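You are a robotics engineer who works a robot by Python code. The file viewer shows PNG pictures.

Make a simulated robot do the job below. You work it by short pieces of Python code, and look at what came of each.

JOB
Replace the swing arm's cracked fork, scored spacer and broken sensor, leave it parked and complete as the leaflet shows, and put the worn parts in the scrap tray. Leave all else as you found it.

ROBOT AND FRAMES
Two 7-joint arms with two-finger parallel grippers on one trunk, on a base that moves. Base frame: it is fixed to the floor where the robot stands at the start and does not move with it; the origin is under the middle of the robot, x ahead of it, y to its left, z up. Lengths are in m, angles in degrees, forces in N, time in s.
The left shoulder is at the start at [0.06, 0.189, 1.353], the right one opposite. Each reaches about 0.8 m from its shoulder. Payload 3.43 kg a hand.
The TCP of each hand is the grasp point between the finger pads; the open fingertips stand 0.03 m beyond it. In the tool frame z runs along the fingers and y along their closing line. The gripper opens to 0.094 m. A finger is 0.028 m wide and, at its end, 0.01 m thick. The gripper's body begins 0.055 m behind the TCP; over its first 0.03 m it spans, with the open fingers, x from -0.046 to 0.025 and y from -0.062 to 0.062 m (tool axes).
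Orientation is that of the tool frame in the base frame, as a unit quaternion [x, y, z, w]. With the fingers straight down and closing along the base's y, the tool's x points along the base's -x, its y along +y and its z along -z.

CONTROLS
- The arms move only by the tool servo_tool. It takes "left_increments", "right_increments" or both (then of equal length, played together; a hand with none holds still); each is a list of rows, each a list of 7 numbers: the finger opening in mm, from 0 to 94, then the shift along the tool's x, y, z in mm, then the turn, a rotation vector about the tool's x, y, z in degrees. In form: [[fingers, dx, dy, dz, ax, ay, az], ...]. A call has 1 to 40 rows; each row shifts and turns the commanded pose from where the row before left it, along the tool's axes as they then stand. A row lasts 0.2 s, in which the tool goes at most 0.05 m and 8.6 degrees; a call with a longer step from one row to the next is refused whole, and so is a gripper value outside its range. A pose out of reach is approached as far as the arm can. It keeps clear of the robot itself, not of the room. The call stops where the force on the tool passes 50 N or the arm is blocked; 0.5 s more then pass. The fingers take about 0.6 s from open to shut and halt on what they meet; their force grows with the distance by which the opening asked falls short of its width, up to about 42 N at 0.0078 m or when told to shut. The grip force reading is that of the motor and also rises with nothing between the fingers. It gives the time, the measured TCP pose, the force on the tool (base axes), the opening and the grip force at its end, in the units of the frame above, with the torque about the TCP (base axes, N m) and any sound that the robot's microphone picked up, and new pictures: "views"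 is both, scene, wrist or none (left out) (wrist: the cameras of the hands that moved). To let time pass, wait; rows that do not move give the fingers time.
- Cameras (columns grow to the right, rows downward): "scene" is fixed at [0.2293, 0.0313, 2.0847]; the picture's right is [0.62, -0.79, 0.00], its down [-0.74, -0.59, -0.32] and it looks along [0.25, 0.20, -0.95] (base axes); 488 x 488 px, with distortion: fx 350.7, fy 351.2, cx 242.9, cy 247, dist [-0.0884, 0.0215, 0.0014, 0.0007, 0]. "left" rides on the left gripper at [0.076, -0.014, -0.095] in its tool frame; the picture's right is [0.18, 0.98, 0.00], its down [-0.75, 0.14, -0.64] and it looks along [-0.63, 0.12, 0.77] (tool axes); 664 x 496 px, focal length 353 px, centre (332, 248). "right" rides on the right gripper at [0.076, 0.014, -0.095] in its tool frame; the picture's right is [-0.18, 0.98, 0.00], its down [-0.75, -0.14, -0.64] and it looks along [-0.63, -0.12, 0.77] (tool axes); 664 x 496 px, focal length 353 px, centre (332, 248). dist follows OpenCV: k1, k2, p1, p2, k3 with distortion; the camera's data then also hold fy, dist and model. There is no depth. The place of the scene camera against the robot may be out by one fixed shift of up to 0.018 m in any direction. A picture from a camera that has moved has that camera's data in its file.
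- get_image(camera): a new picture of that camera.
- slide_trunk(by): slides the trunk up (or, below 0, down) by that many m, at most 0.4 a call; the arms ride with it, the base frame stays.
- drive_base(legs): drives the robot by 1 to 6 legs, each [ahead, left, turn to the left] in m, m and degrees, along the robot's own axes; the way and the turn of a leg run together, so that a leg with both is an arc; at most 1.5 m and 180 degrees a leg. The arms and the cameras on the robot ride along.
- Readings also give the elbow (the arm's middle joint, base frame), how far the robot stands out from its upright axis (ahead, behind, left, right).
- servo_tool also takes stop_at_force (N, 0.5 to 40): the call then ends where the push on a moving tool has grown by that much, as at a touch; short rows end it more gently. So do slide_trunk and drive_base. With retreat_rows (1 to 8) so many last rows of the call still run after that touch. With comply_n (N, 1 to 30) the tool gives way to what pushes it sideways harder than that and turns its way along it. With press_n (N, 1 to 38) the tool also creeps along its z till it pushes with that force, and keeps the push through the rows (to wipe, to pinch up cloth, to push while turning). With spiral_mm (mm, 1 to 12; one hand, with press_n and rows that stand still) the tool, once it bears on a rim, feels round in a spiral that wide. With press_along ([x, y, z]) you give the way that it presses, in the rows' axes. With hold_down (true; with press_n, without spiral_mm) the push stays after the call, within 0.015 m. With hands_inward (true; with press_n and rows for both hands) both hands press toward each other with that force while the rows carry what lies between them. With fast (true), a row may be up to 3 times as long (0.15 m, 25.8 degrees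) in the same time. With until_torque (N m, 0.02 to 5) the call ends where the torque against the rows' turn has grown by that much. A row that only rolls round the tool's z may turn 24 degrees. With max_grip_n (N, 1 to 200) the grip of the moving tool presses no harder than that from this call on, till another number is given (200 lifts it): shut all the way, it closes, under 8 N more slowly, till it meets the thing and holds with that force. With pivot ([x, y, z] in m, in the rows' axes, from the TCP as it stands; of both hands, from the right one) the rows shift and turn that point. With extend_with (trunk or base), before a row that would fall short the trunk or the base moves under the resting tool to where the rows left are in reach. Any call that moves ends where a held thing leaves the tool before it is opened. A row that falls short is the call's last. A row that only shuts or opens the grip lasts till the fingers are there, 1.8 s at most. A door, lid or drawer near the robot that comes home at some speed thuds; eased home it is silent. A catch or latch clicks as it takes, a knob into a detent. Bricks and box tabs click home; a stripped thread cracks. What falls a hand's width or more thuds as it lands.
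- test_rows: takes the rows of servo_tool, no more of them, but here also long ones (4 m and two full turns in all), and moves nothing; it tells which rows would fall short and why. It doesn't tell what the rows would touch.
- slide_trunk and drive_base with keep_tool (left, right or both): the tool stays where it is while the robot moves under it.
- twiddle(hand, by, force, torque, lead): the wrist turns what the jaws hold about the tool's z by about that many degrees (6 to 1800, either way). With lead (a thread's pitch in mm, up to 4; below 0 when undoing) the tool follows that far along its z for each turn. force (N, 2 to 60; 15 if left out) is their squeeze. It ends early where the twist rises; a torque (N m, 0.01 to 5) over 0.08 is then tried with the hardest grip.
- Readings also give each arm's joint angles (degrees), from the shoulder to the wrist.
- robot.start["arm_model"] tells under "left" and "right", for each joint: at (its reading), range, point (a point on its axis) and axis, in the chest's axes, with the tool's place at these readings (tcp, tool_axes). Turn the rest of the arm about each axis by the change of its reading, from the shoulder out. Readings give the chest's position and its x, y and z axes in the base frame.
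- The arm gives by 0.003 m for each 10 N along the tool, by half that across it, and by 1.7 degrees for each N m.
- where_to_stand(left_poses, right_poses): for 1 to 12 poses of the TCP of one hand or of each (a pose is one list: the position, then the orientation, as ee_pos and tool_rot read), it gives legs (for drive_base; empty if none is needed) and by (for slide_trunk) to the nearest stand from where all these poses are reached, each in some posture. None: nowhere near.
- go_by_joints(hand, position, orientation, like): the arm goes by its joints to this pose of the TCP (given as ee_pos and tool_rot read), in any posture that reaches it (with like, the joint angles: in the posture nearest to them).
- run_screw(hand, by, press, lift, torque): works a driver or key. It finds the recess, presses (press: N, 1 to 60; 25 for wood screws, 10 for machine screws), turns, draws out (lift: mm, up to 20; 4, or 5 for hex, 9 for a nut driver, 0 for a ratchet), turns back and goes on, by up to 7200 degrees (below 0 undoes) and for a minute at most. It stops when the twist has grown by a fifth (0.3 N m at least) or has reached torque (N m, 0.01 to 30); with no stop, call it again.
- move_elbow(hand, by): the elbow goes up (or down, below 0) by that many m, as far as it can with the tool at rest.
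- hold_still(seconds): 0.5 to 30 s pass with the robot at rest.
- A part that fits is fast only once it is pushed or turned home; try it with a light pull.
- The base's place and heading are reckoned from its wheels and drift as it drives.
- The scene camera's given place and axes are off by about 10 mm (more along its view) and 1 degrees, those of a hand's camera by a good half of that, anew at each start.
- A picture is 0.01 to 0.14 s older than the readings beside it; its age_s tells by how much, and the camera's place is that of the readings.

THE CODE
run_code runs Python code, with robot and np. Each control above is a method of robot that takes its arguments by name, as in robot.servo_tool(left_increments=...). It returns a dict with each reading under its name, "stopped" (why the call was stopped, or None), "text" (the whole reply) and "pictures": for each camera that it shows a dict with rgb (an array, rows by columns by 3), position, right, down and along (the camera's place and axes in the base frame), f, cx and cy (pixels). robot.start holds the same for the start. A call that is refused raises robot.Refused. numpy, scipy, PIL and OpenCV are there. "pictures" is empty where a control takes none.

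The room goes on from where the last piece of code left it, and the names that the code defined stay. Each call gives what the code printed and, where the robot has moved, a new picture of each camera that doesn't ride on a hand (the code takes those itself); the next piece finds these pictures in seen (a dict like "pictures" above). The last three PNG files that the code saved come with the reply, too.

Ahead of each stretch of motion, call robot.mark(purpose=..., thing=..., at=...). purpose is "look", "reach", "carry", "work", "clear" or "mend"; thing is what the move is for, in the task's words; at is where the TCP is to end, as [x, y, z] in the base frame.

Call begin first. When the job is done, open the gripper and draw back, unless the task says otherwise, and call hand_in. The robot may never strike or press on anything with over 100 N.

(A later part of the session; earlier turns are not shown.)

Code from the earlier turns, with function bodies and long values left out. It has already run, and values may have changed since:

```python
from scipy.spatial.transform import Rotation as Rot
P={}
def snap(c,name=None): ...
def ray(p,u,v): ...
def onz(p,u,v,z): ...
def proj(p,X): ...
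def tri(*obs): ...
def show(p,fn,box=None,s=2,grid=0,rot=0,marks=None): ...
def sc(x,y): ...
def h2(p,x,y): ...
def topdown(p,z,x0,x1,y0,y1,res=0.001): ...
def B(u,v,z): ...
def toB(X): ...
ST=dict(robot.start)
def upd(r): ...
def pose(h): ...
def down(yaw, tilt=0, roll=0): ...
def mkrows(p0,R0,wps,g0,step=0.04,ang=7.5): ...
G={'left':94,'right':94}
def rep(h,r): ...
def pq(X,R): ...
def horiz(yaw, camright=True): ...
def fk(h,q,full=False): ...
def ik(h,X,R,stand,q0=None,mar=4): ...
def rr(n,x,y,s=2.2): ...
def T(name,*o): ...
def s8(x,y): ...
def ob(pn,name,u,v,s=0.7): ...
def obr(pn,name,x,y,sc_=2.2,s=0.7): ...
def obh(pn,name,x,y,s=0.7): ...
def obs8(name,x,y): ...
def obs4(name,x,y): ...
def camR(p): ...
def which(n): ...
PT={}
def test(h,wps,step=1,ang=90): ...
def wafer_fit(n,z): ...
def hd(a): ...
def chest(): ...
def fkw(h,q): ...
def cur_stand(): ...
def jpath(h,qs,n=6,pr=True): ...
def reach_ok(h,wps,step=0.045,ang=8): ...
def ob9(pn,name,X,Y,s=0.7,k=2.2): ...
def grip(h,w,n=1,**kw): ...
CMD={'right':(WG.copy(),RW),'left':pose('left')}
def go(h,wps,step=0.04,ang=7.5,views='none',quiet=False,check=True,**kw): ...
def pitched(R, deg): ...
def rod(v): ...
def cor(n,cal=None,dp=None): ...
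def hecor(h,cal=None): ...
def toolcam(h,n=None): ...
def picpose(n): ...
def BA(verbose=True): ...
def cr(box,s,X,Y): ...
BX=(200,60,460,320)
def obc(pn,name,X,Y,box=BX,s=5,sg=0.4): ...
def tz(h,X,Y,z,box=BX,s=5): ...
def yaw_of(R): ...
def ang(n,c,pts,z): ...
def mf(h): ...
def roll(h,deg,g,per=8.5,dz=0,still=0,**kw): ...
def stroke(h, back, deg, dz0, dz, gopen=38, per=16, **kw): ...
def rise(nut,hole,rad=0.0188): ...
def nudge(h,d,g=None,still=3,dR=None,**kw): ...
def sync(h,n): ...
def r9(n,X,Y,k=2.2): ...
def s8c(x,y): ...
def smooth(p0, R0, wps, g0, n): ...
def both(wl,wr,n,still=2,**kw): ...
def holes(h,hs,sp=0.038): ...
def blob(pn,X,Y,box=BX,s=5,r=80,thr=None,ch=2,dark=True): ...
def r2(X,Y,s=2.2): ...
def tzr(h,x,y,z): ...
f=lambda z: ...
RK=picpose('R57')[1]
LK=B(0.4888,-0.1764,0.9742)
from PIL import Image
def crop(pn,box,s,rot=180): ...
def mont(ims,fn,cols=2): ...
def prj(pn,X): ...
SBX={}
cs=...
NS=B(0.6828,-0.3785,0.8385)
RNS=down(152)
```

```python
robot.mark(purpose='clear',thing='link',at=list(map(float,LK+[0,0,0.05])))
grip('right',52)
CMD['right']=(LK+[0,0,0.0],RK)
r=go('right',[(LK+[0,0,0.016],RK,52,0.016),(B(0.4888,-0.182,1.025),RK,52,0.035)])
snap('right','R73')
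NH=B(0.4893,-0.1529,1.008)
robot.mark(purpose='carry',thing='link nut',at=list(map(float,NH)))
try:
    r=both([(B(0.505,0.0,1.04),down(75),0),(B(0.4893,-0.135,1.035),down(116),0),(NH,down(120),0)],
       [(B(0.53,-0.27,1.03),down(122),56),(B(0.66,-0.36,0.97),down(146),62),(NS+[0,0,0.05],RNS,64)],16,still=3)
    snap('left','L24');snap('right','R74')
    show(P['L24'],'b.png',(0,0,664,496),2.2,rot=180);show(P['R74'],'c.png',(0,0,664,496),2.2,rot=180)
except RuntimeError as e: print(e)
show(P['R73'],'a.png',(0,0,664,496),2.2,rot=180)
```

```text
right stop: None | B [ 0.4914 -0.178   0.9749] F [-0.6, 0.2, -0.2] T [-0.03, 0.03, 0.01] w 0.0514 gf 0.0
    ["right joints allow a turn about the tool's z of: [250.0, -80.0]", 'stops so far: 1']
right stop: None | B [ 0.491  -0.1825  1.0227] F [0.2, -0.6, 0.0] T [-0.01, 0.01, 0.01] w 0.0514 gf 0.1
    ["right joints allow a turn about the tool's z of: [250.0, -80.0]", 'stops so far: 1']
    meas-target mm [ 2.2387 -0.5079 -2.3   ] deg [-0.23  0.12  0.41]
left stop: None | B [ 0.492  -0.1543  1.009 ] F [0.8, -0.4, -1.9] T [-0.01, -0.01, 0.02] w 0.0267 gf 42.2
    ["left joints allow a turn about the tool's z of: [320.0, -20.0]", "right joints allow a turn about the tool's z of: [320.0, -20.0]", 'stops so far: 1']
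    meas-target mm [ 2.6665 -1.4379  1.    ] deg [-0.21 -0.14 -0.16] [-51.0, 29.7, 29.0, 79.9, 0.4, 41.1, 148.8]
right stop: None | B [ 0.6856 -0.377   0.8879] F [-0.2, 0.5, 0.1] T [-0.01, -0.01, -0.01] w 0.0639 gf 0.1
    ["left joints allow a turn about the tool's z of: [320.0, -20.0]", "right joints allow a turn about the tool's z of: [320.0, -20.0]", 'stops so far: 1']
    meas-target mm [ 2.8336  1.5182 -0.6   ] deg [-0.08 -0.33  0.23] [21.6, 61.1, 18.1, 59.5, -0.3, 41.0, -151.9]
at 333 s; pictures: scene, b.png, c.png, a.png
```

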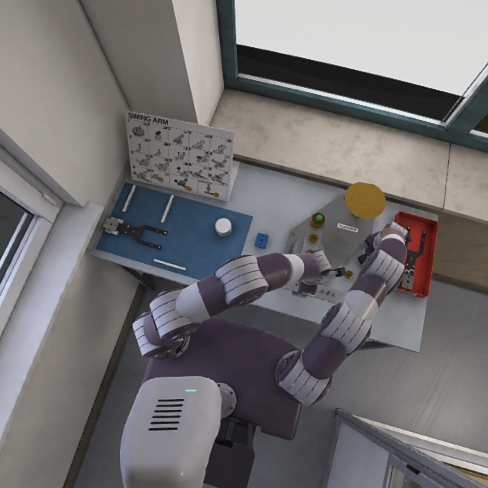

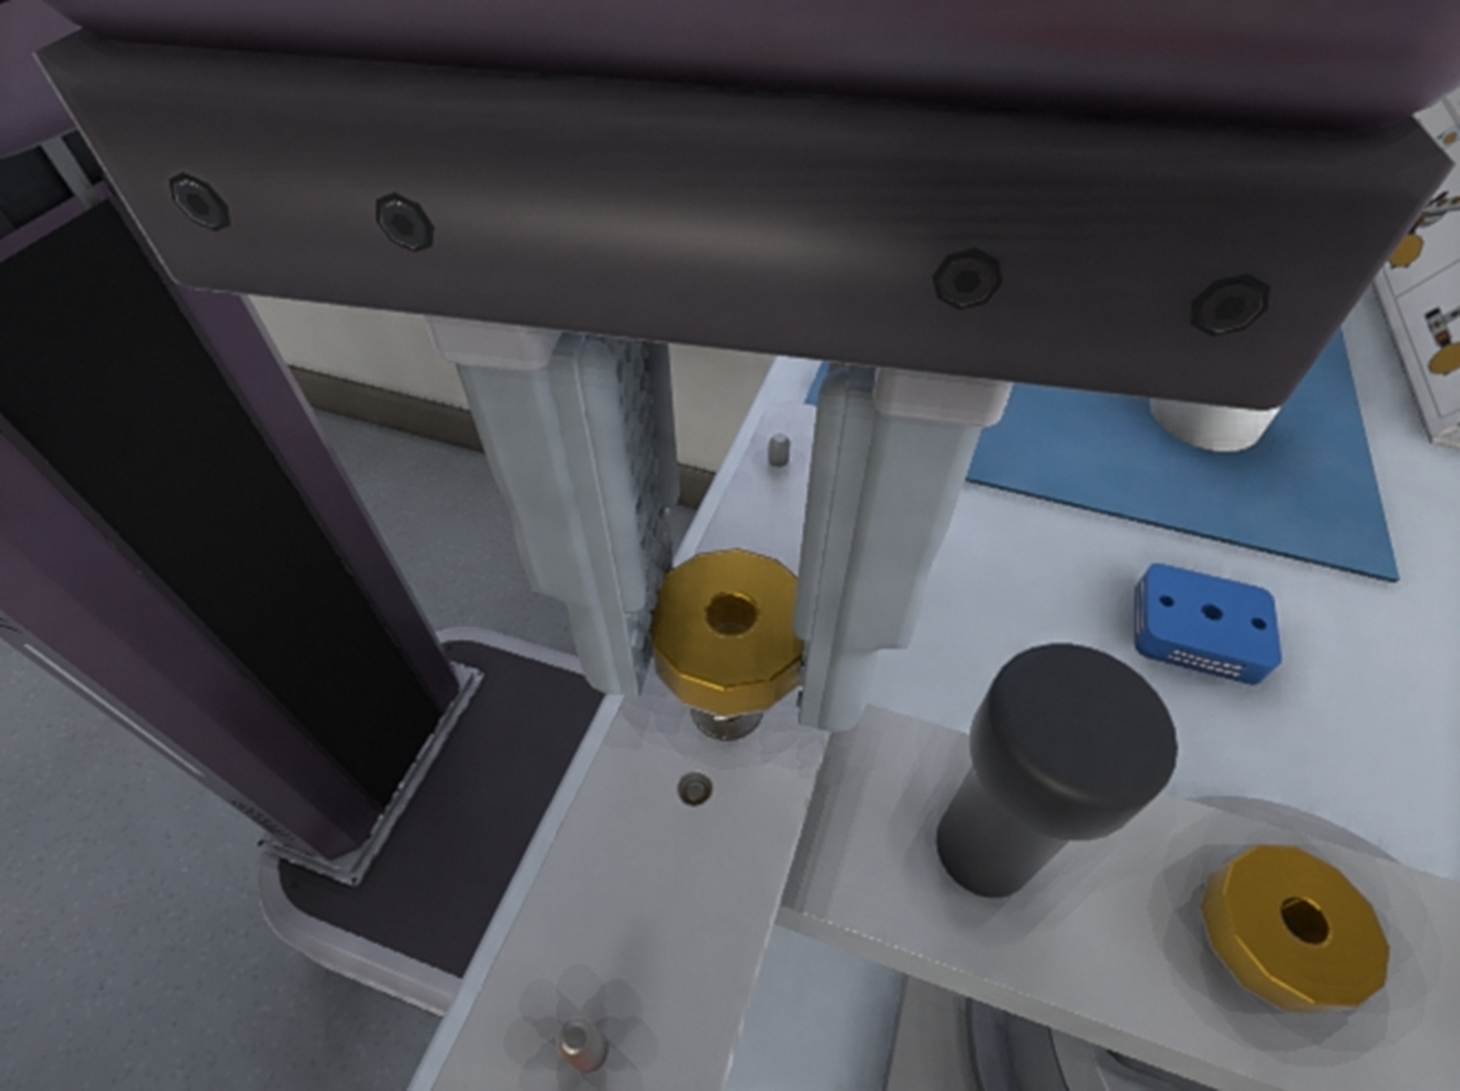

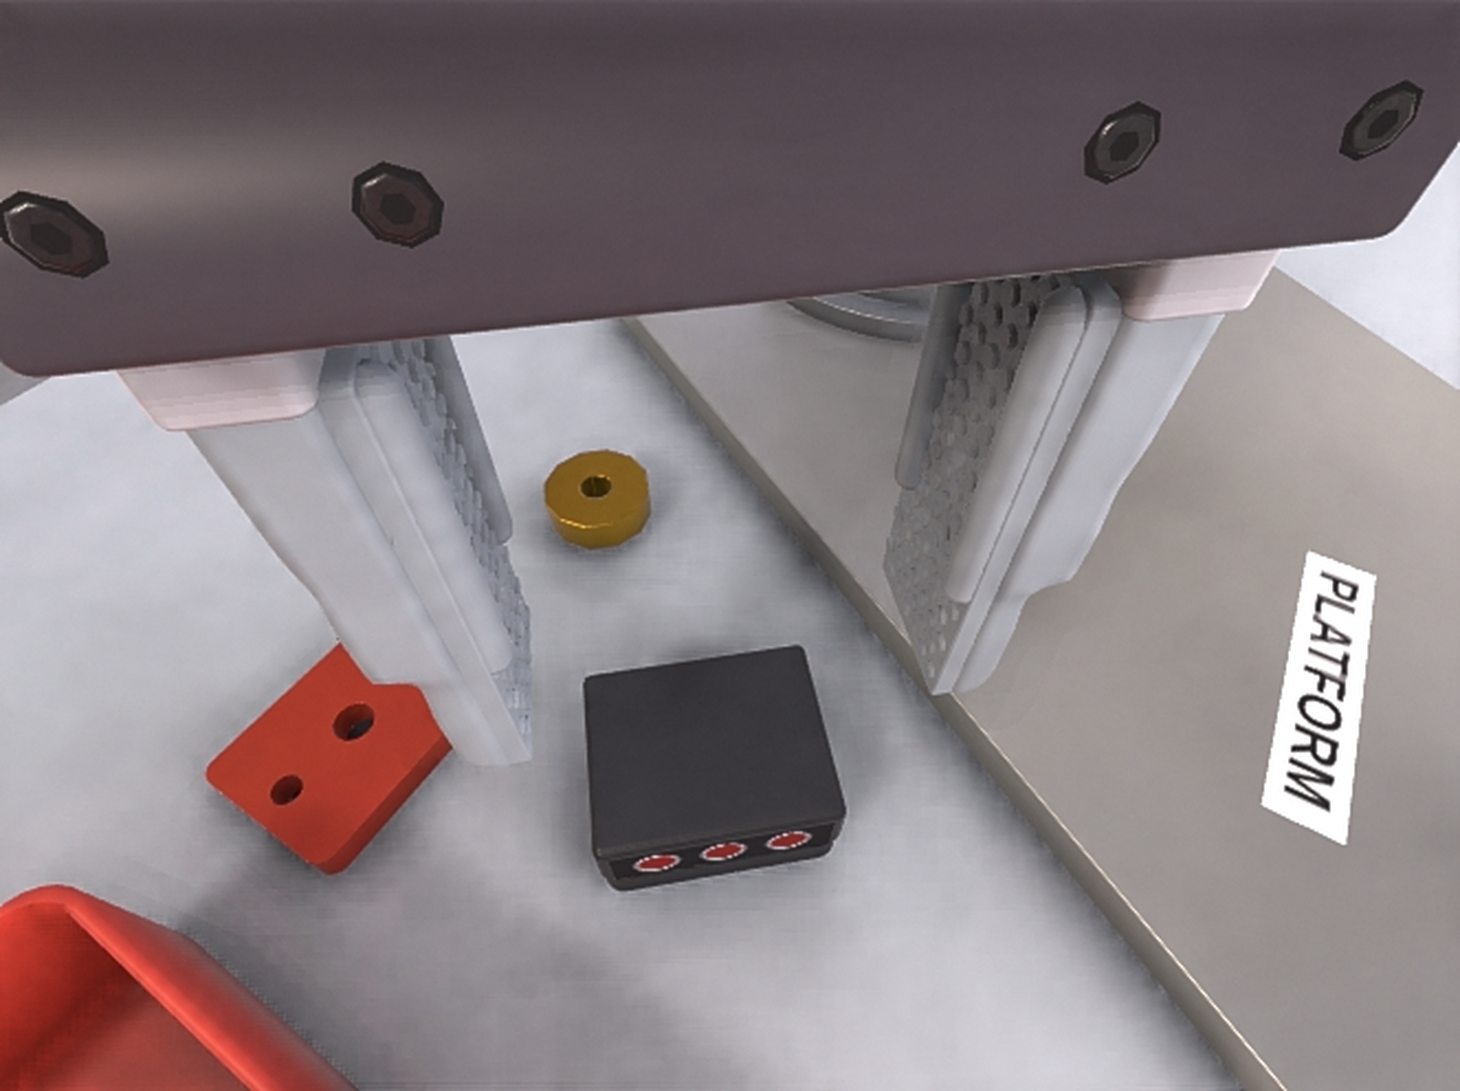

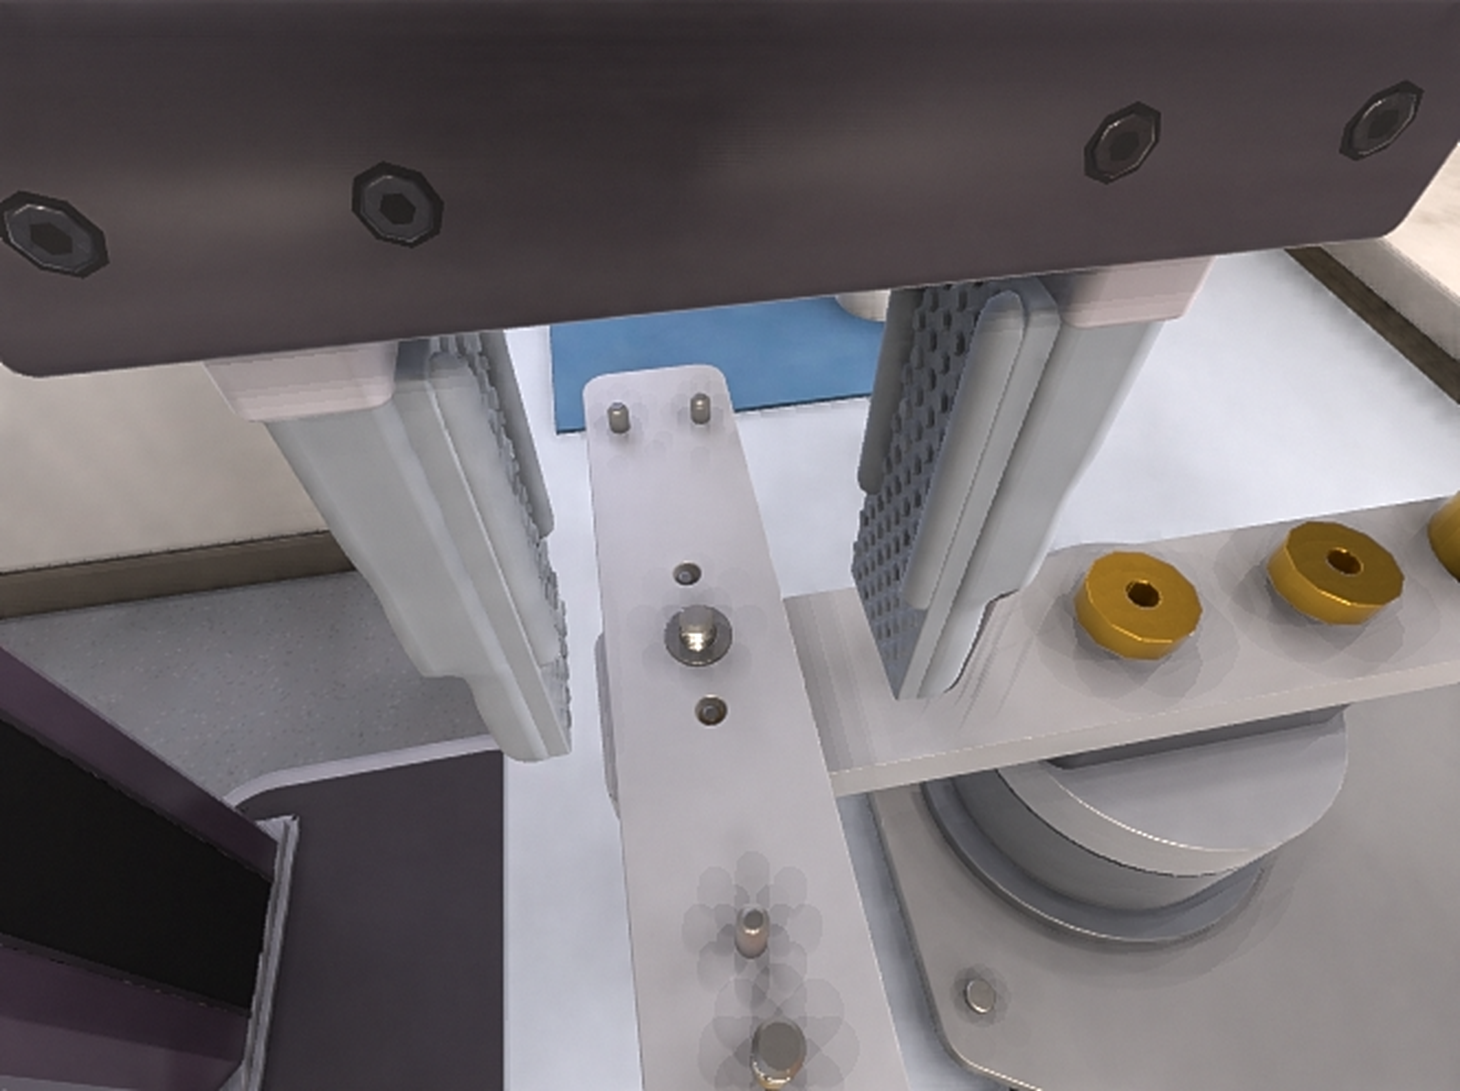

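```python
print([k for k in PT])
mont([crop('R73',(290,170,400,330),7),crop('R73',(270,0,380,110),7)],'a.png')
show(P['L24'],'b.png',BX,5,rot=180)
```

```text
['bh2', 'bh3', 'ch1', 'fnut', 'green', 'hn1', 'hn2', 'knob', 'leafBR', 'lnut', 'matBL', 'matBR', 'matFL', 'matFR', 'opinNB', 'opinTF', 'pinB', 'pinF', 'pinNF', 'redB', 'redF', 'redN', 'sBB', 'sBL', 'sFL', 'sFR', 'stL', 'stR', 'white', 'opinTB', 'sBR', 'stB', 'stLb', 'stRb', 'bh1', 'ch2', 'crk', 'fh1', 'fh2', 'pinNB', 'lh2', 'cb1', 'cb2', 'cb3', 'fd1', 'fd2', 'fstud', 'n1', 'oredB', 'oredF', 'oredN', 'sp1', 'sp2', 'sp3', 'lh1', 'n2', 'ld1', 'ld2', 'lstud', 'ld1b']
at 333 s; pictures: a.png, b.png
```

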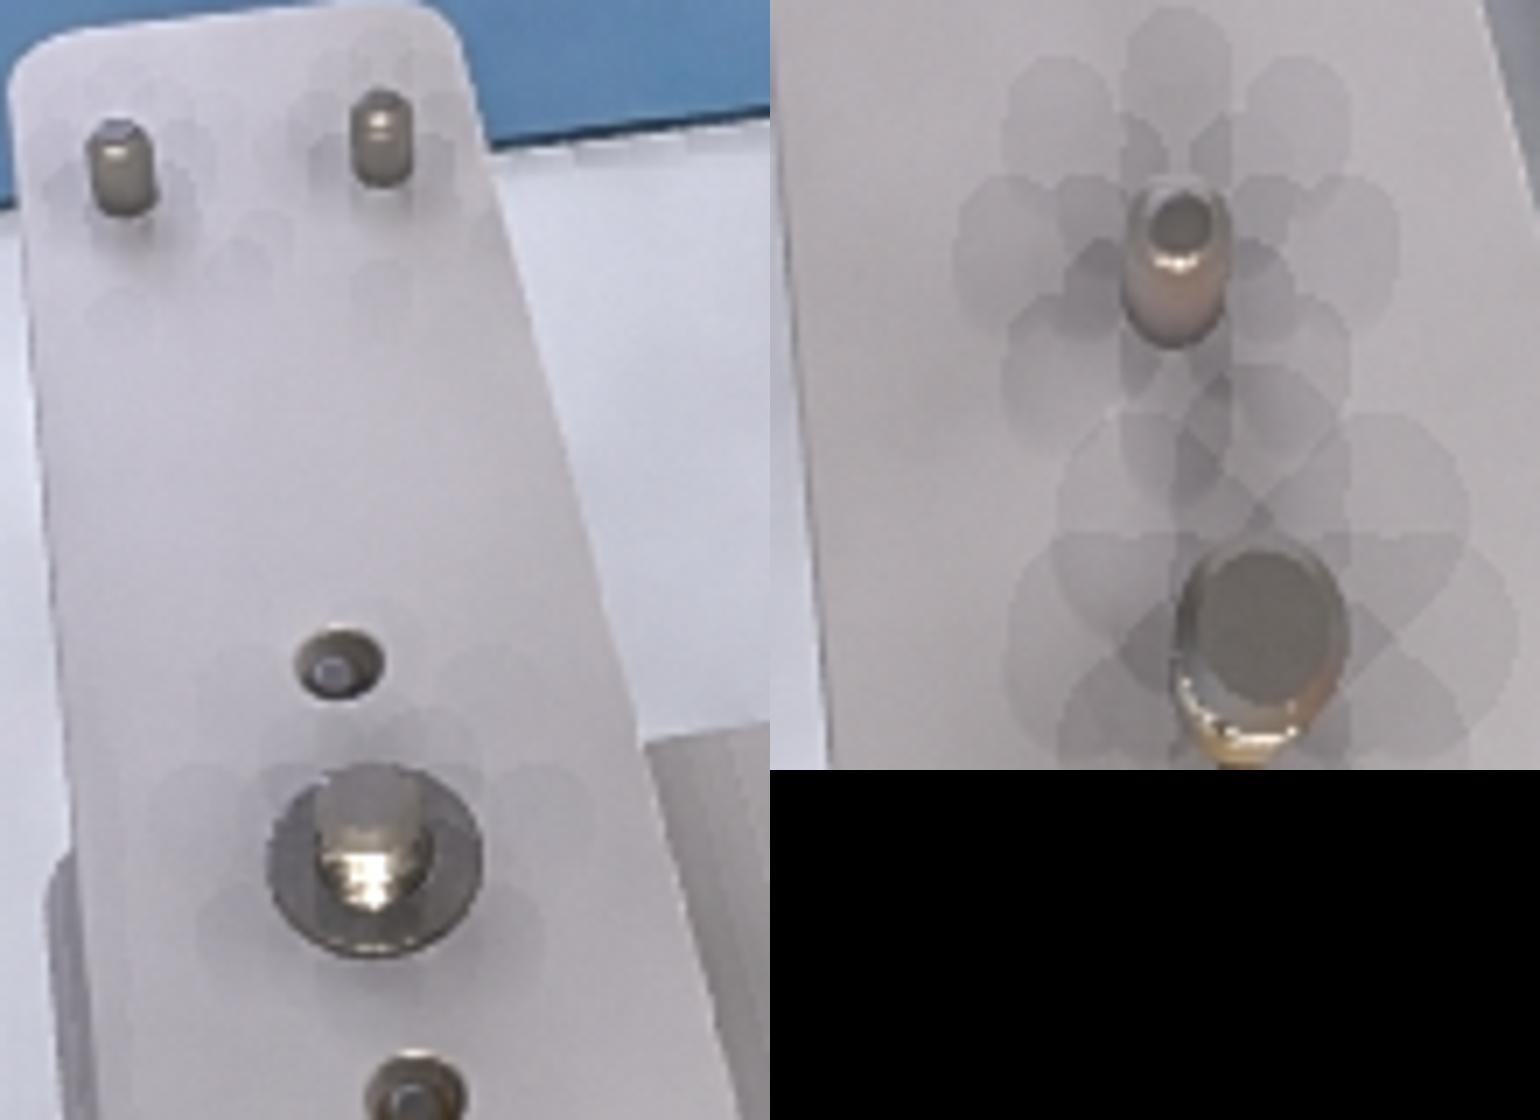

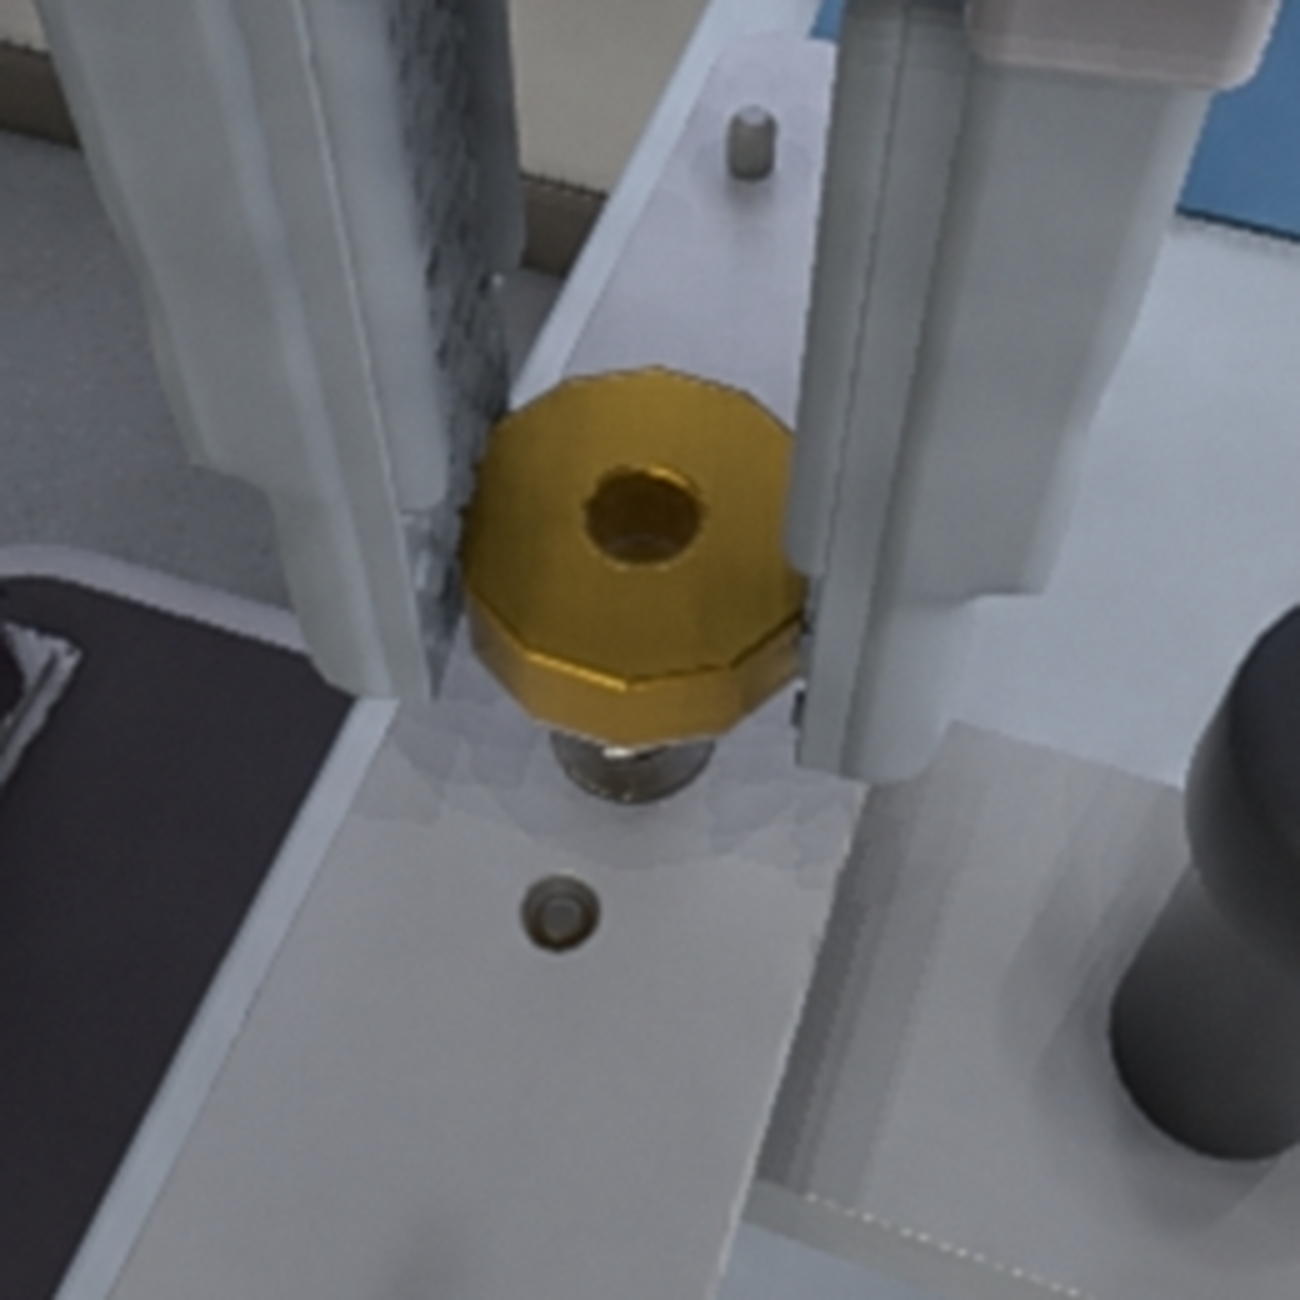

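```python
b1=(290,170,400,330);b2=(270,0,380,110)
obr('R73','hn1',1142,594);obr('R73','hn2',1344,561);obr('R73','sFR',980,994)
obc('R73','lstud',368,793,b1,7);obc('R73','ld1',332,671,b1,7);obc('R73','ld2',411,1103,b1,7)
obc('R73','pg1',117,130,b1,7);obc('R73','pg2',381,101,b1,7);obc('R73','fd1n',1181-770,222,b2,7);obc('R73','fstudn',1265-770,626,b2,7)
obc('L24','ld2',560,916);obc('L24','pg1',753,115);obr('L24','fd1n',577,1036);obr('L24','hn1',1305,920)
BA()
for k in ['pg1','fd1n','fd1','lstud','ld2']: print(k,toB(PT[k]).round(4))
p,R=picpose('L24');print(toB(p),yaw_of(R),toB(p+R.apply([0,0,0.1]))-toB(p))
for z in (0.018,0.019,0.020):
    a=tz('left',644,516,z)/1000;print(a,np.linalg.norm(tz('left',657,367,z)-tz('left',627,685,z)),toB(p+R.apply(a+[0,0,0.015])))
```

```text
cost 95.8 939 bad [('L5', 'fh2', array([1.5, 0.1])), ('R5', 'sBB', array([-0.5,  1.6]))]
left [ 0.1496  0.2579 -1.4991] [ 0.6287  0.0501 -0.0116]
right [-2.0457  0.705  11.1243] [ 0.9469  0.4728 -0.4132]
scene [-9.7551  3.8399 -9.3279] [-0.6086 -0.6731  0.9088]
odo [ 0.002  -0.0001 -0.0006] [-0.0001  0.001  -0.0024] {'s1': array([ 0.0242,  0.0396, -0.0651]), 's2': array([ 0.0241,  0.0218, -0.0651]), 't1': array([0.0137, 0.0479, 0.028 ]), 't2': array([-0.0136,  0.0476,  0.0277])}
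pg1 [ 0.4792 -0.0781  0.9614]
fd1n [ 0.4882 -0.2192  0.9687]
fd1 [ 0.4875 -0.2184  0.9696]
lstud [ 0.4893 -0.1531  0.9625]
ld2 [ 0.489  -0.1721  0.9519]
[ 0.4905 -0.1534  1.0079] 119.7 [-0.     -0.0005 -0.1   ]
[ 0.0004 -0.0003  0.018 ] 29.80364906295896 [ 0.4908 -0.1539  0.9749]
[-0.0003 -0.0002  0.019 ] 30.064363935263906 [ 0.4906 -0.1533  0.9739]
[-0.0009 -0.0001  0.02  ] 30.325078807568854 [ 0.4904 -0.1527  0.9729]
at 333 s; pictures: none, as the robot has not moved
```

```python
sync('left','L24')
RN0=down(120)
NX=B(0.4892,-0.1530,0.988)
r=go('left',[(NX+[0,0,0.012],RN0,0,0.004),(NX+[0,0,0.011],RN0,0,0.0005),(NX+[0,0,0.002],RN0,0,0.002)],stop_at_force=4)
snap('left','L25')
show(P['L25'],'b.png',(0,0,664,496),2.2,rot=180)
```

```text
left stop: None | B [ 0.4899 -0.1529  0.9921] F [-0.9, 1.9, 3.4] T [0.06, -0.08, 0.01] w 0.0267 gf 41.9
    ["left joints allow a turn about the tool's z of: [320.0, -20.0]", 'stops so far: 1']
    meas-target mm [0.6681 0.1476 2.1   ] deg [0.17 0.3  0.25]
at 336 s; pictures: scene, b.png
```

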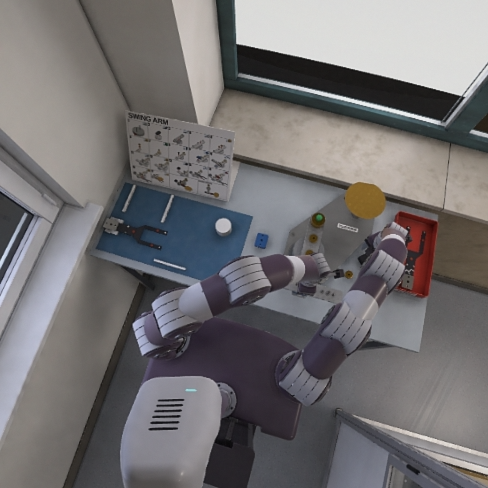

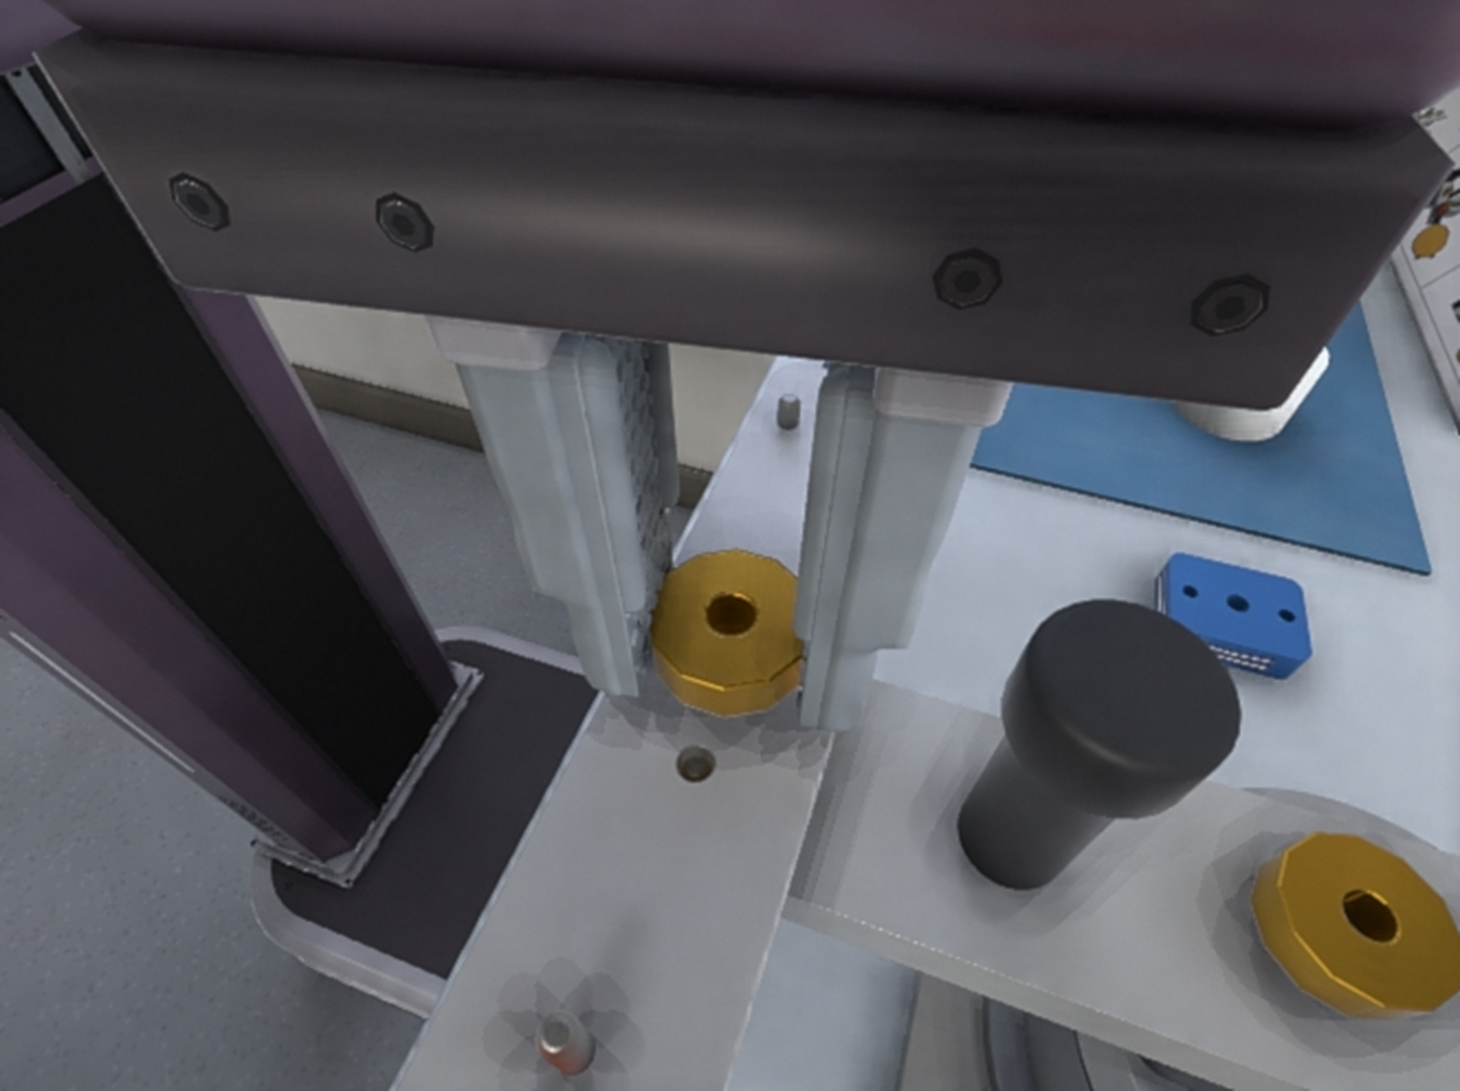

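```python
robot.mark(purpose='work',thing='link nut',at=list(map(float,NX)))
r=roll('left',300,0,per=16,dz=1.05,still=3,until_torque=0.2)
TL=300
snap('left','L26')
show(P['L26'],'b.png',(0,0,664,496),2.2,rot=180)
```

```text
left stop: None | B [ 0.4895 -0.1536  0.9904] F [-3.7, 0.6, 5.8] T [-0.04, -0.09, 0.03] w 0.0272 gf 41.6
    ["left joints allow a turn about the tool's z of: [20.0, -320.0]", 'stops so far: 1']
    yaw now -179.9 [-51.2, 31.9, 29.5, 79.3, 0.1, 39.4, -150.3] [-4.02, 0.96, 5.42]
at 340 s; pictures: scene, b.png
```

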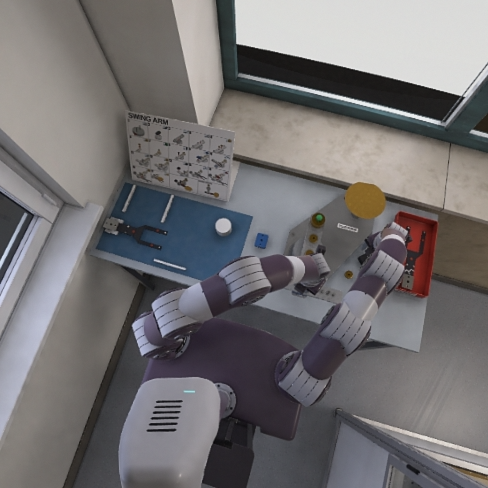

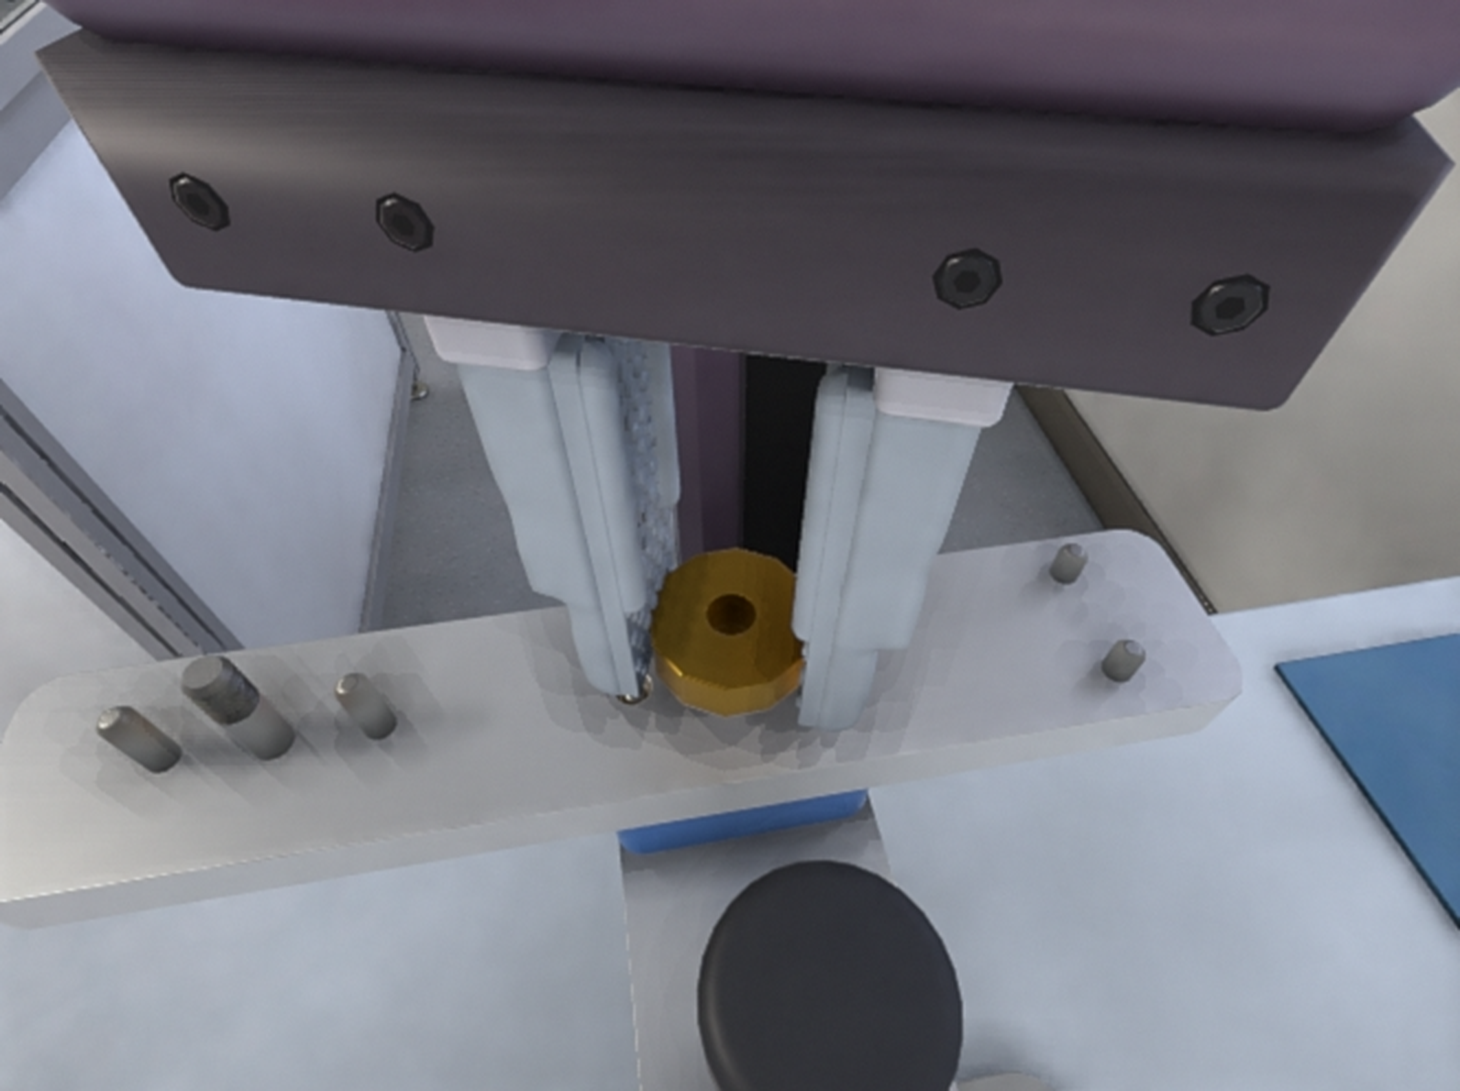

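```python
def stroke2(h,back,deg,d0,dz,gopen=38,per=16,**kw):
    n=int(np.ceil(abs(back)/24));p,R=CMD[h];dd=R.inv().apply(d0)*1000
    rows=[[gopen,*dd,0,0,0]]+[[gopen,0,0,0,0,0,back/n]]*n+[[0,0,0,0,0,0,0]]
    r=upd(robot.servo_tool(**{h+'_increments':[[float(x) for x in k] for k in rows]}));G[h]=0;rep(h,r)
    if r['stopped'] or 'out of reach' in r['text']: raise RuntimeError(r['text'])
    CMD[h]=(p+d0,R*Rot.from_euler('z',back,degrees=True))
    return roll(h,deg,0,per=per,dz=dz,still=3,**kw)
r=stroke2('left',-300,300,np.array([-0.0003,0.0001,0.0012]),1.05,until_torque=0.3)
snap('left','L27')
if not r['stopped']:
    r=stroke2('left',-300,300,np.zeros(3),1.05,until_torque=0.3)
snap('left','L28')
mont([crop(n,(150,60,510,330),3) for n in ['L26','L27','L28']],'a.png',cols=2)
```

```text
left stop: None | B [ 0.4895 -0.1538  0.9893] F [-0.2, -1.0, 0.5] T [0.01, -0.01, 0.05] w 0.0283 gf 42.1
    ["left joints allow a turn about the tool's z of: [320.0, -20.0]", 'stops so far: 1']
left stop: None | B [ 0.4886 -0.1512  0.989 ] F [0.2, 0.2, 2.9] T [-0.03, -0.08, 0.01] w 0.0283 gf 41.8
    ["left joints allow a turn about the tool's z of: [20.0, -320.0]", 'stops so far: 1']
    yaw now 179.9 [-51.3, 31.9, 29.3, 80.1, -0.1, 38.5, -150.3] [-0.31, 0.1, 3.07]
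left stop: None | B [ 0.4885 -0.1527  0.9903] F [3.5, 0.8, -0.4] T [0.0, -0.05, 0.02] w 0.029 gf 41.9
    ["left joints allow a turn about the tool's z of: [320.0, -20.0]", 'stops so far: 1']
left stop: None | B [ 0.4894 -0.1532  0.9875] F [-2.1, -0.6, 2.5] T [-0.02, -0.02, 0.0] w 0.0283 gf 42.7
    ["left joints allow a turn about the tool's z of: [20.0, -320.0]", 'stops so far: 1']
    yaw now -179.8 [-51.2, 32.3, 29.1, 80.1, 0.1, 38.6, -150.4] [-1.83, -0.14, 2.96]
at 357 s; pictures: scene
```

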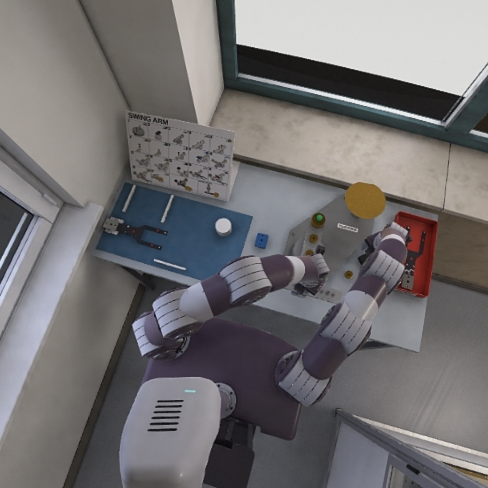

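```python
mont([crop(n,(250,130,410,290),5) for n in ['L25','L26','L27','L28']],'m1.png',cols=2)
show(P['L28'],'b.png',(0,0,664,496),2.2,rot=180)
```

```text
at 357 s; pictures: m1.png, b.png
```

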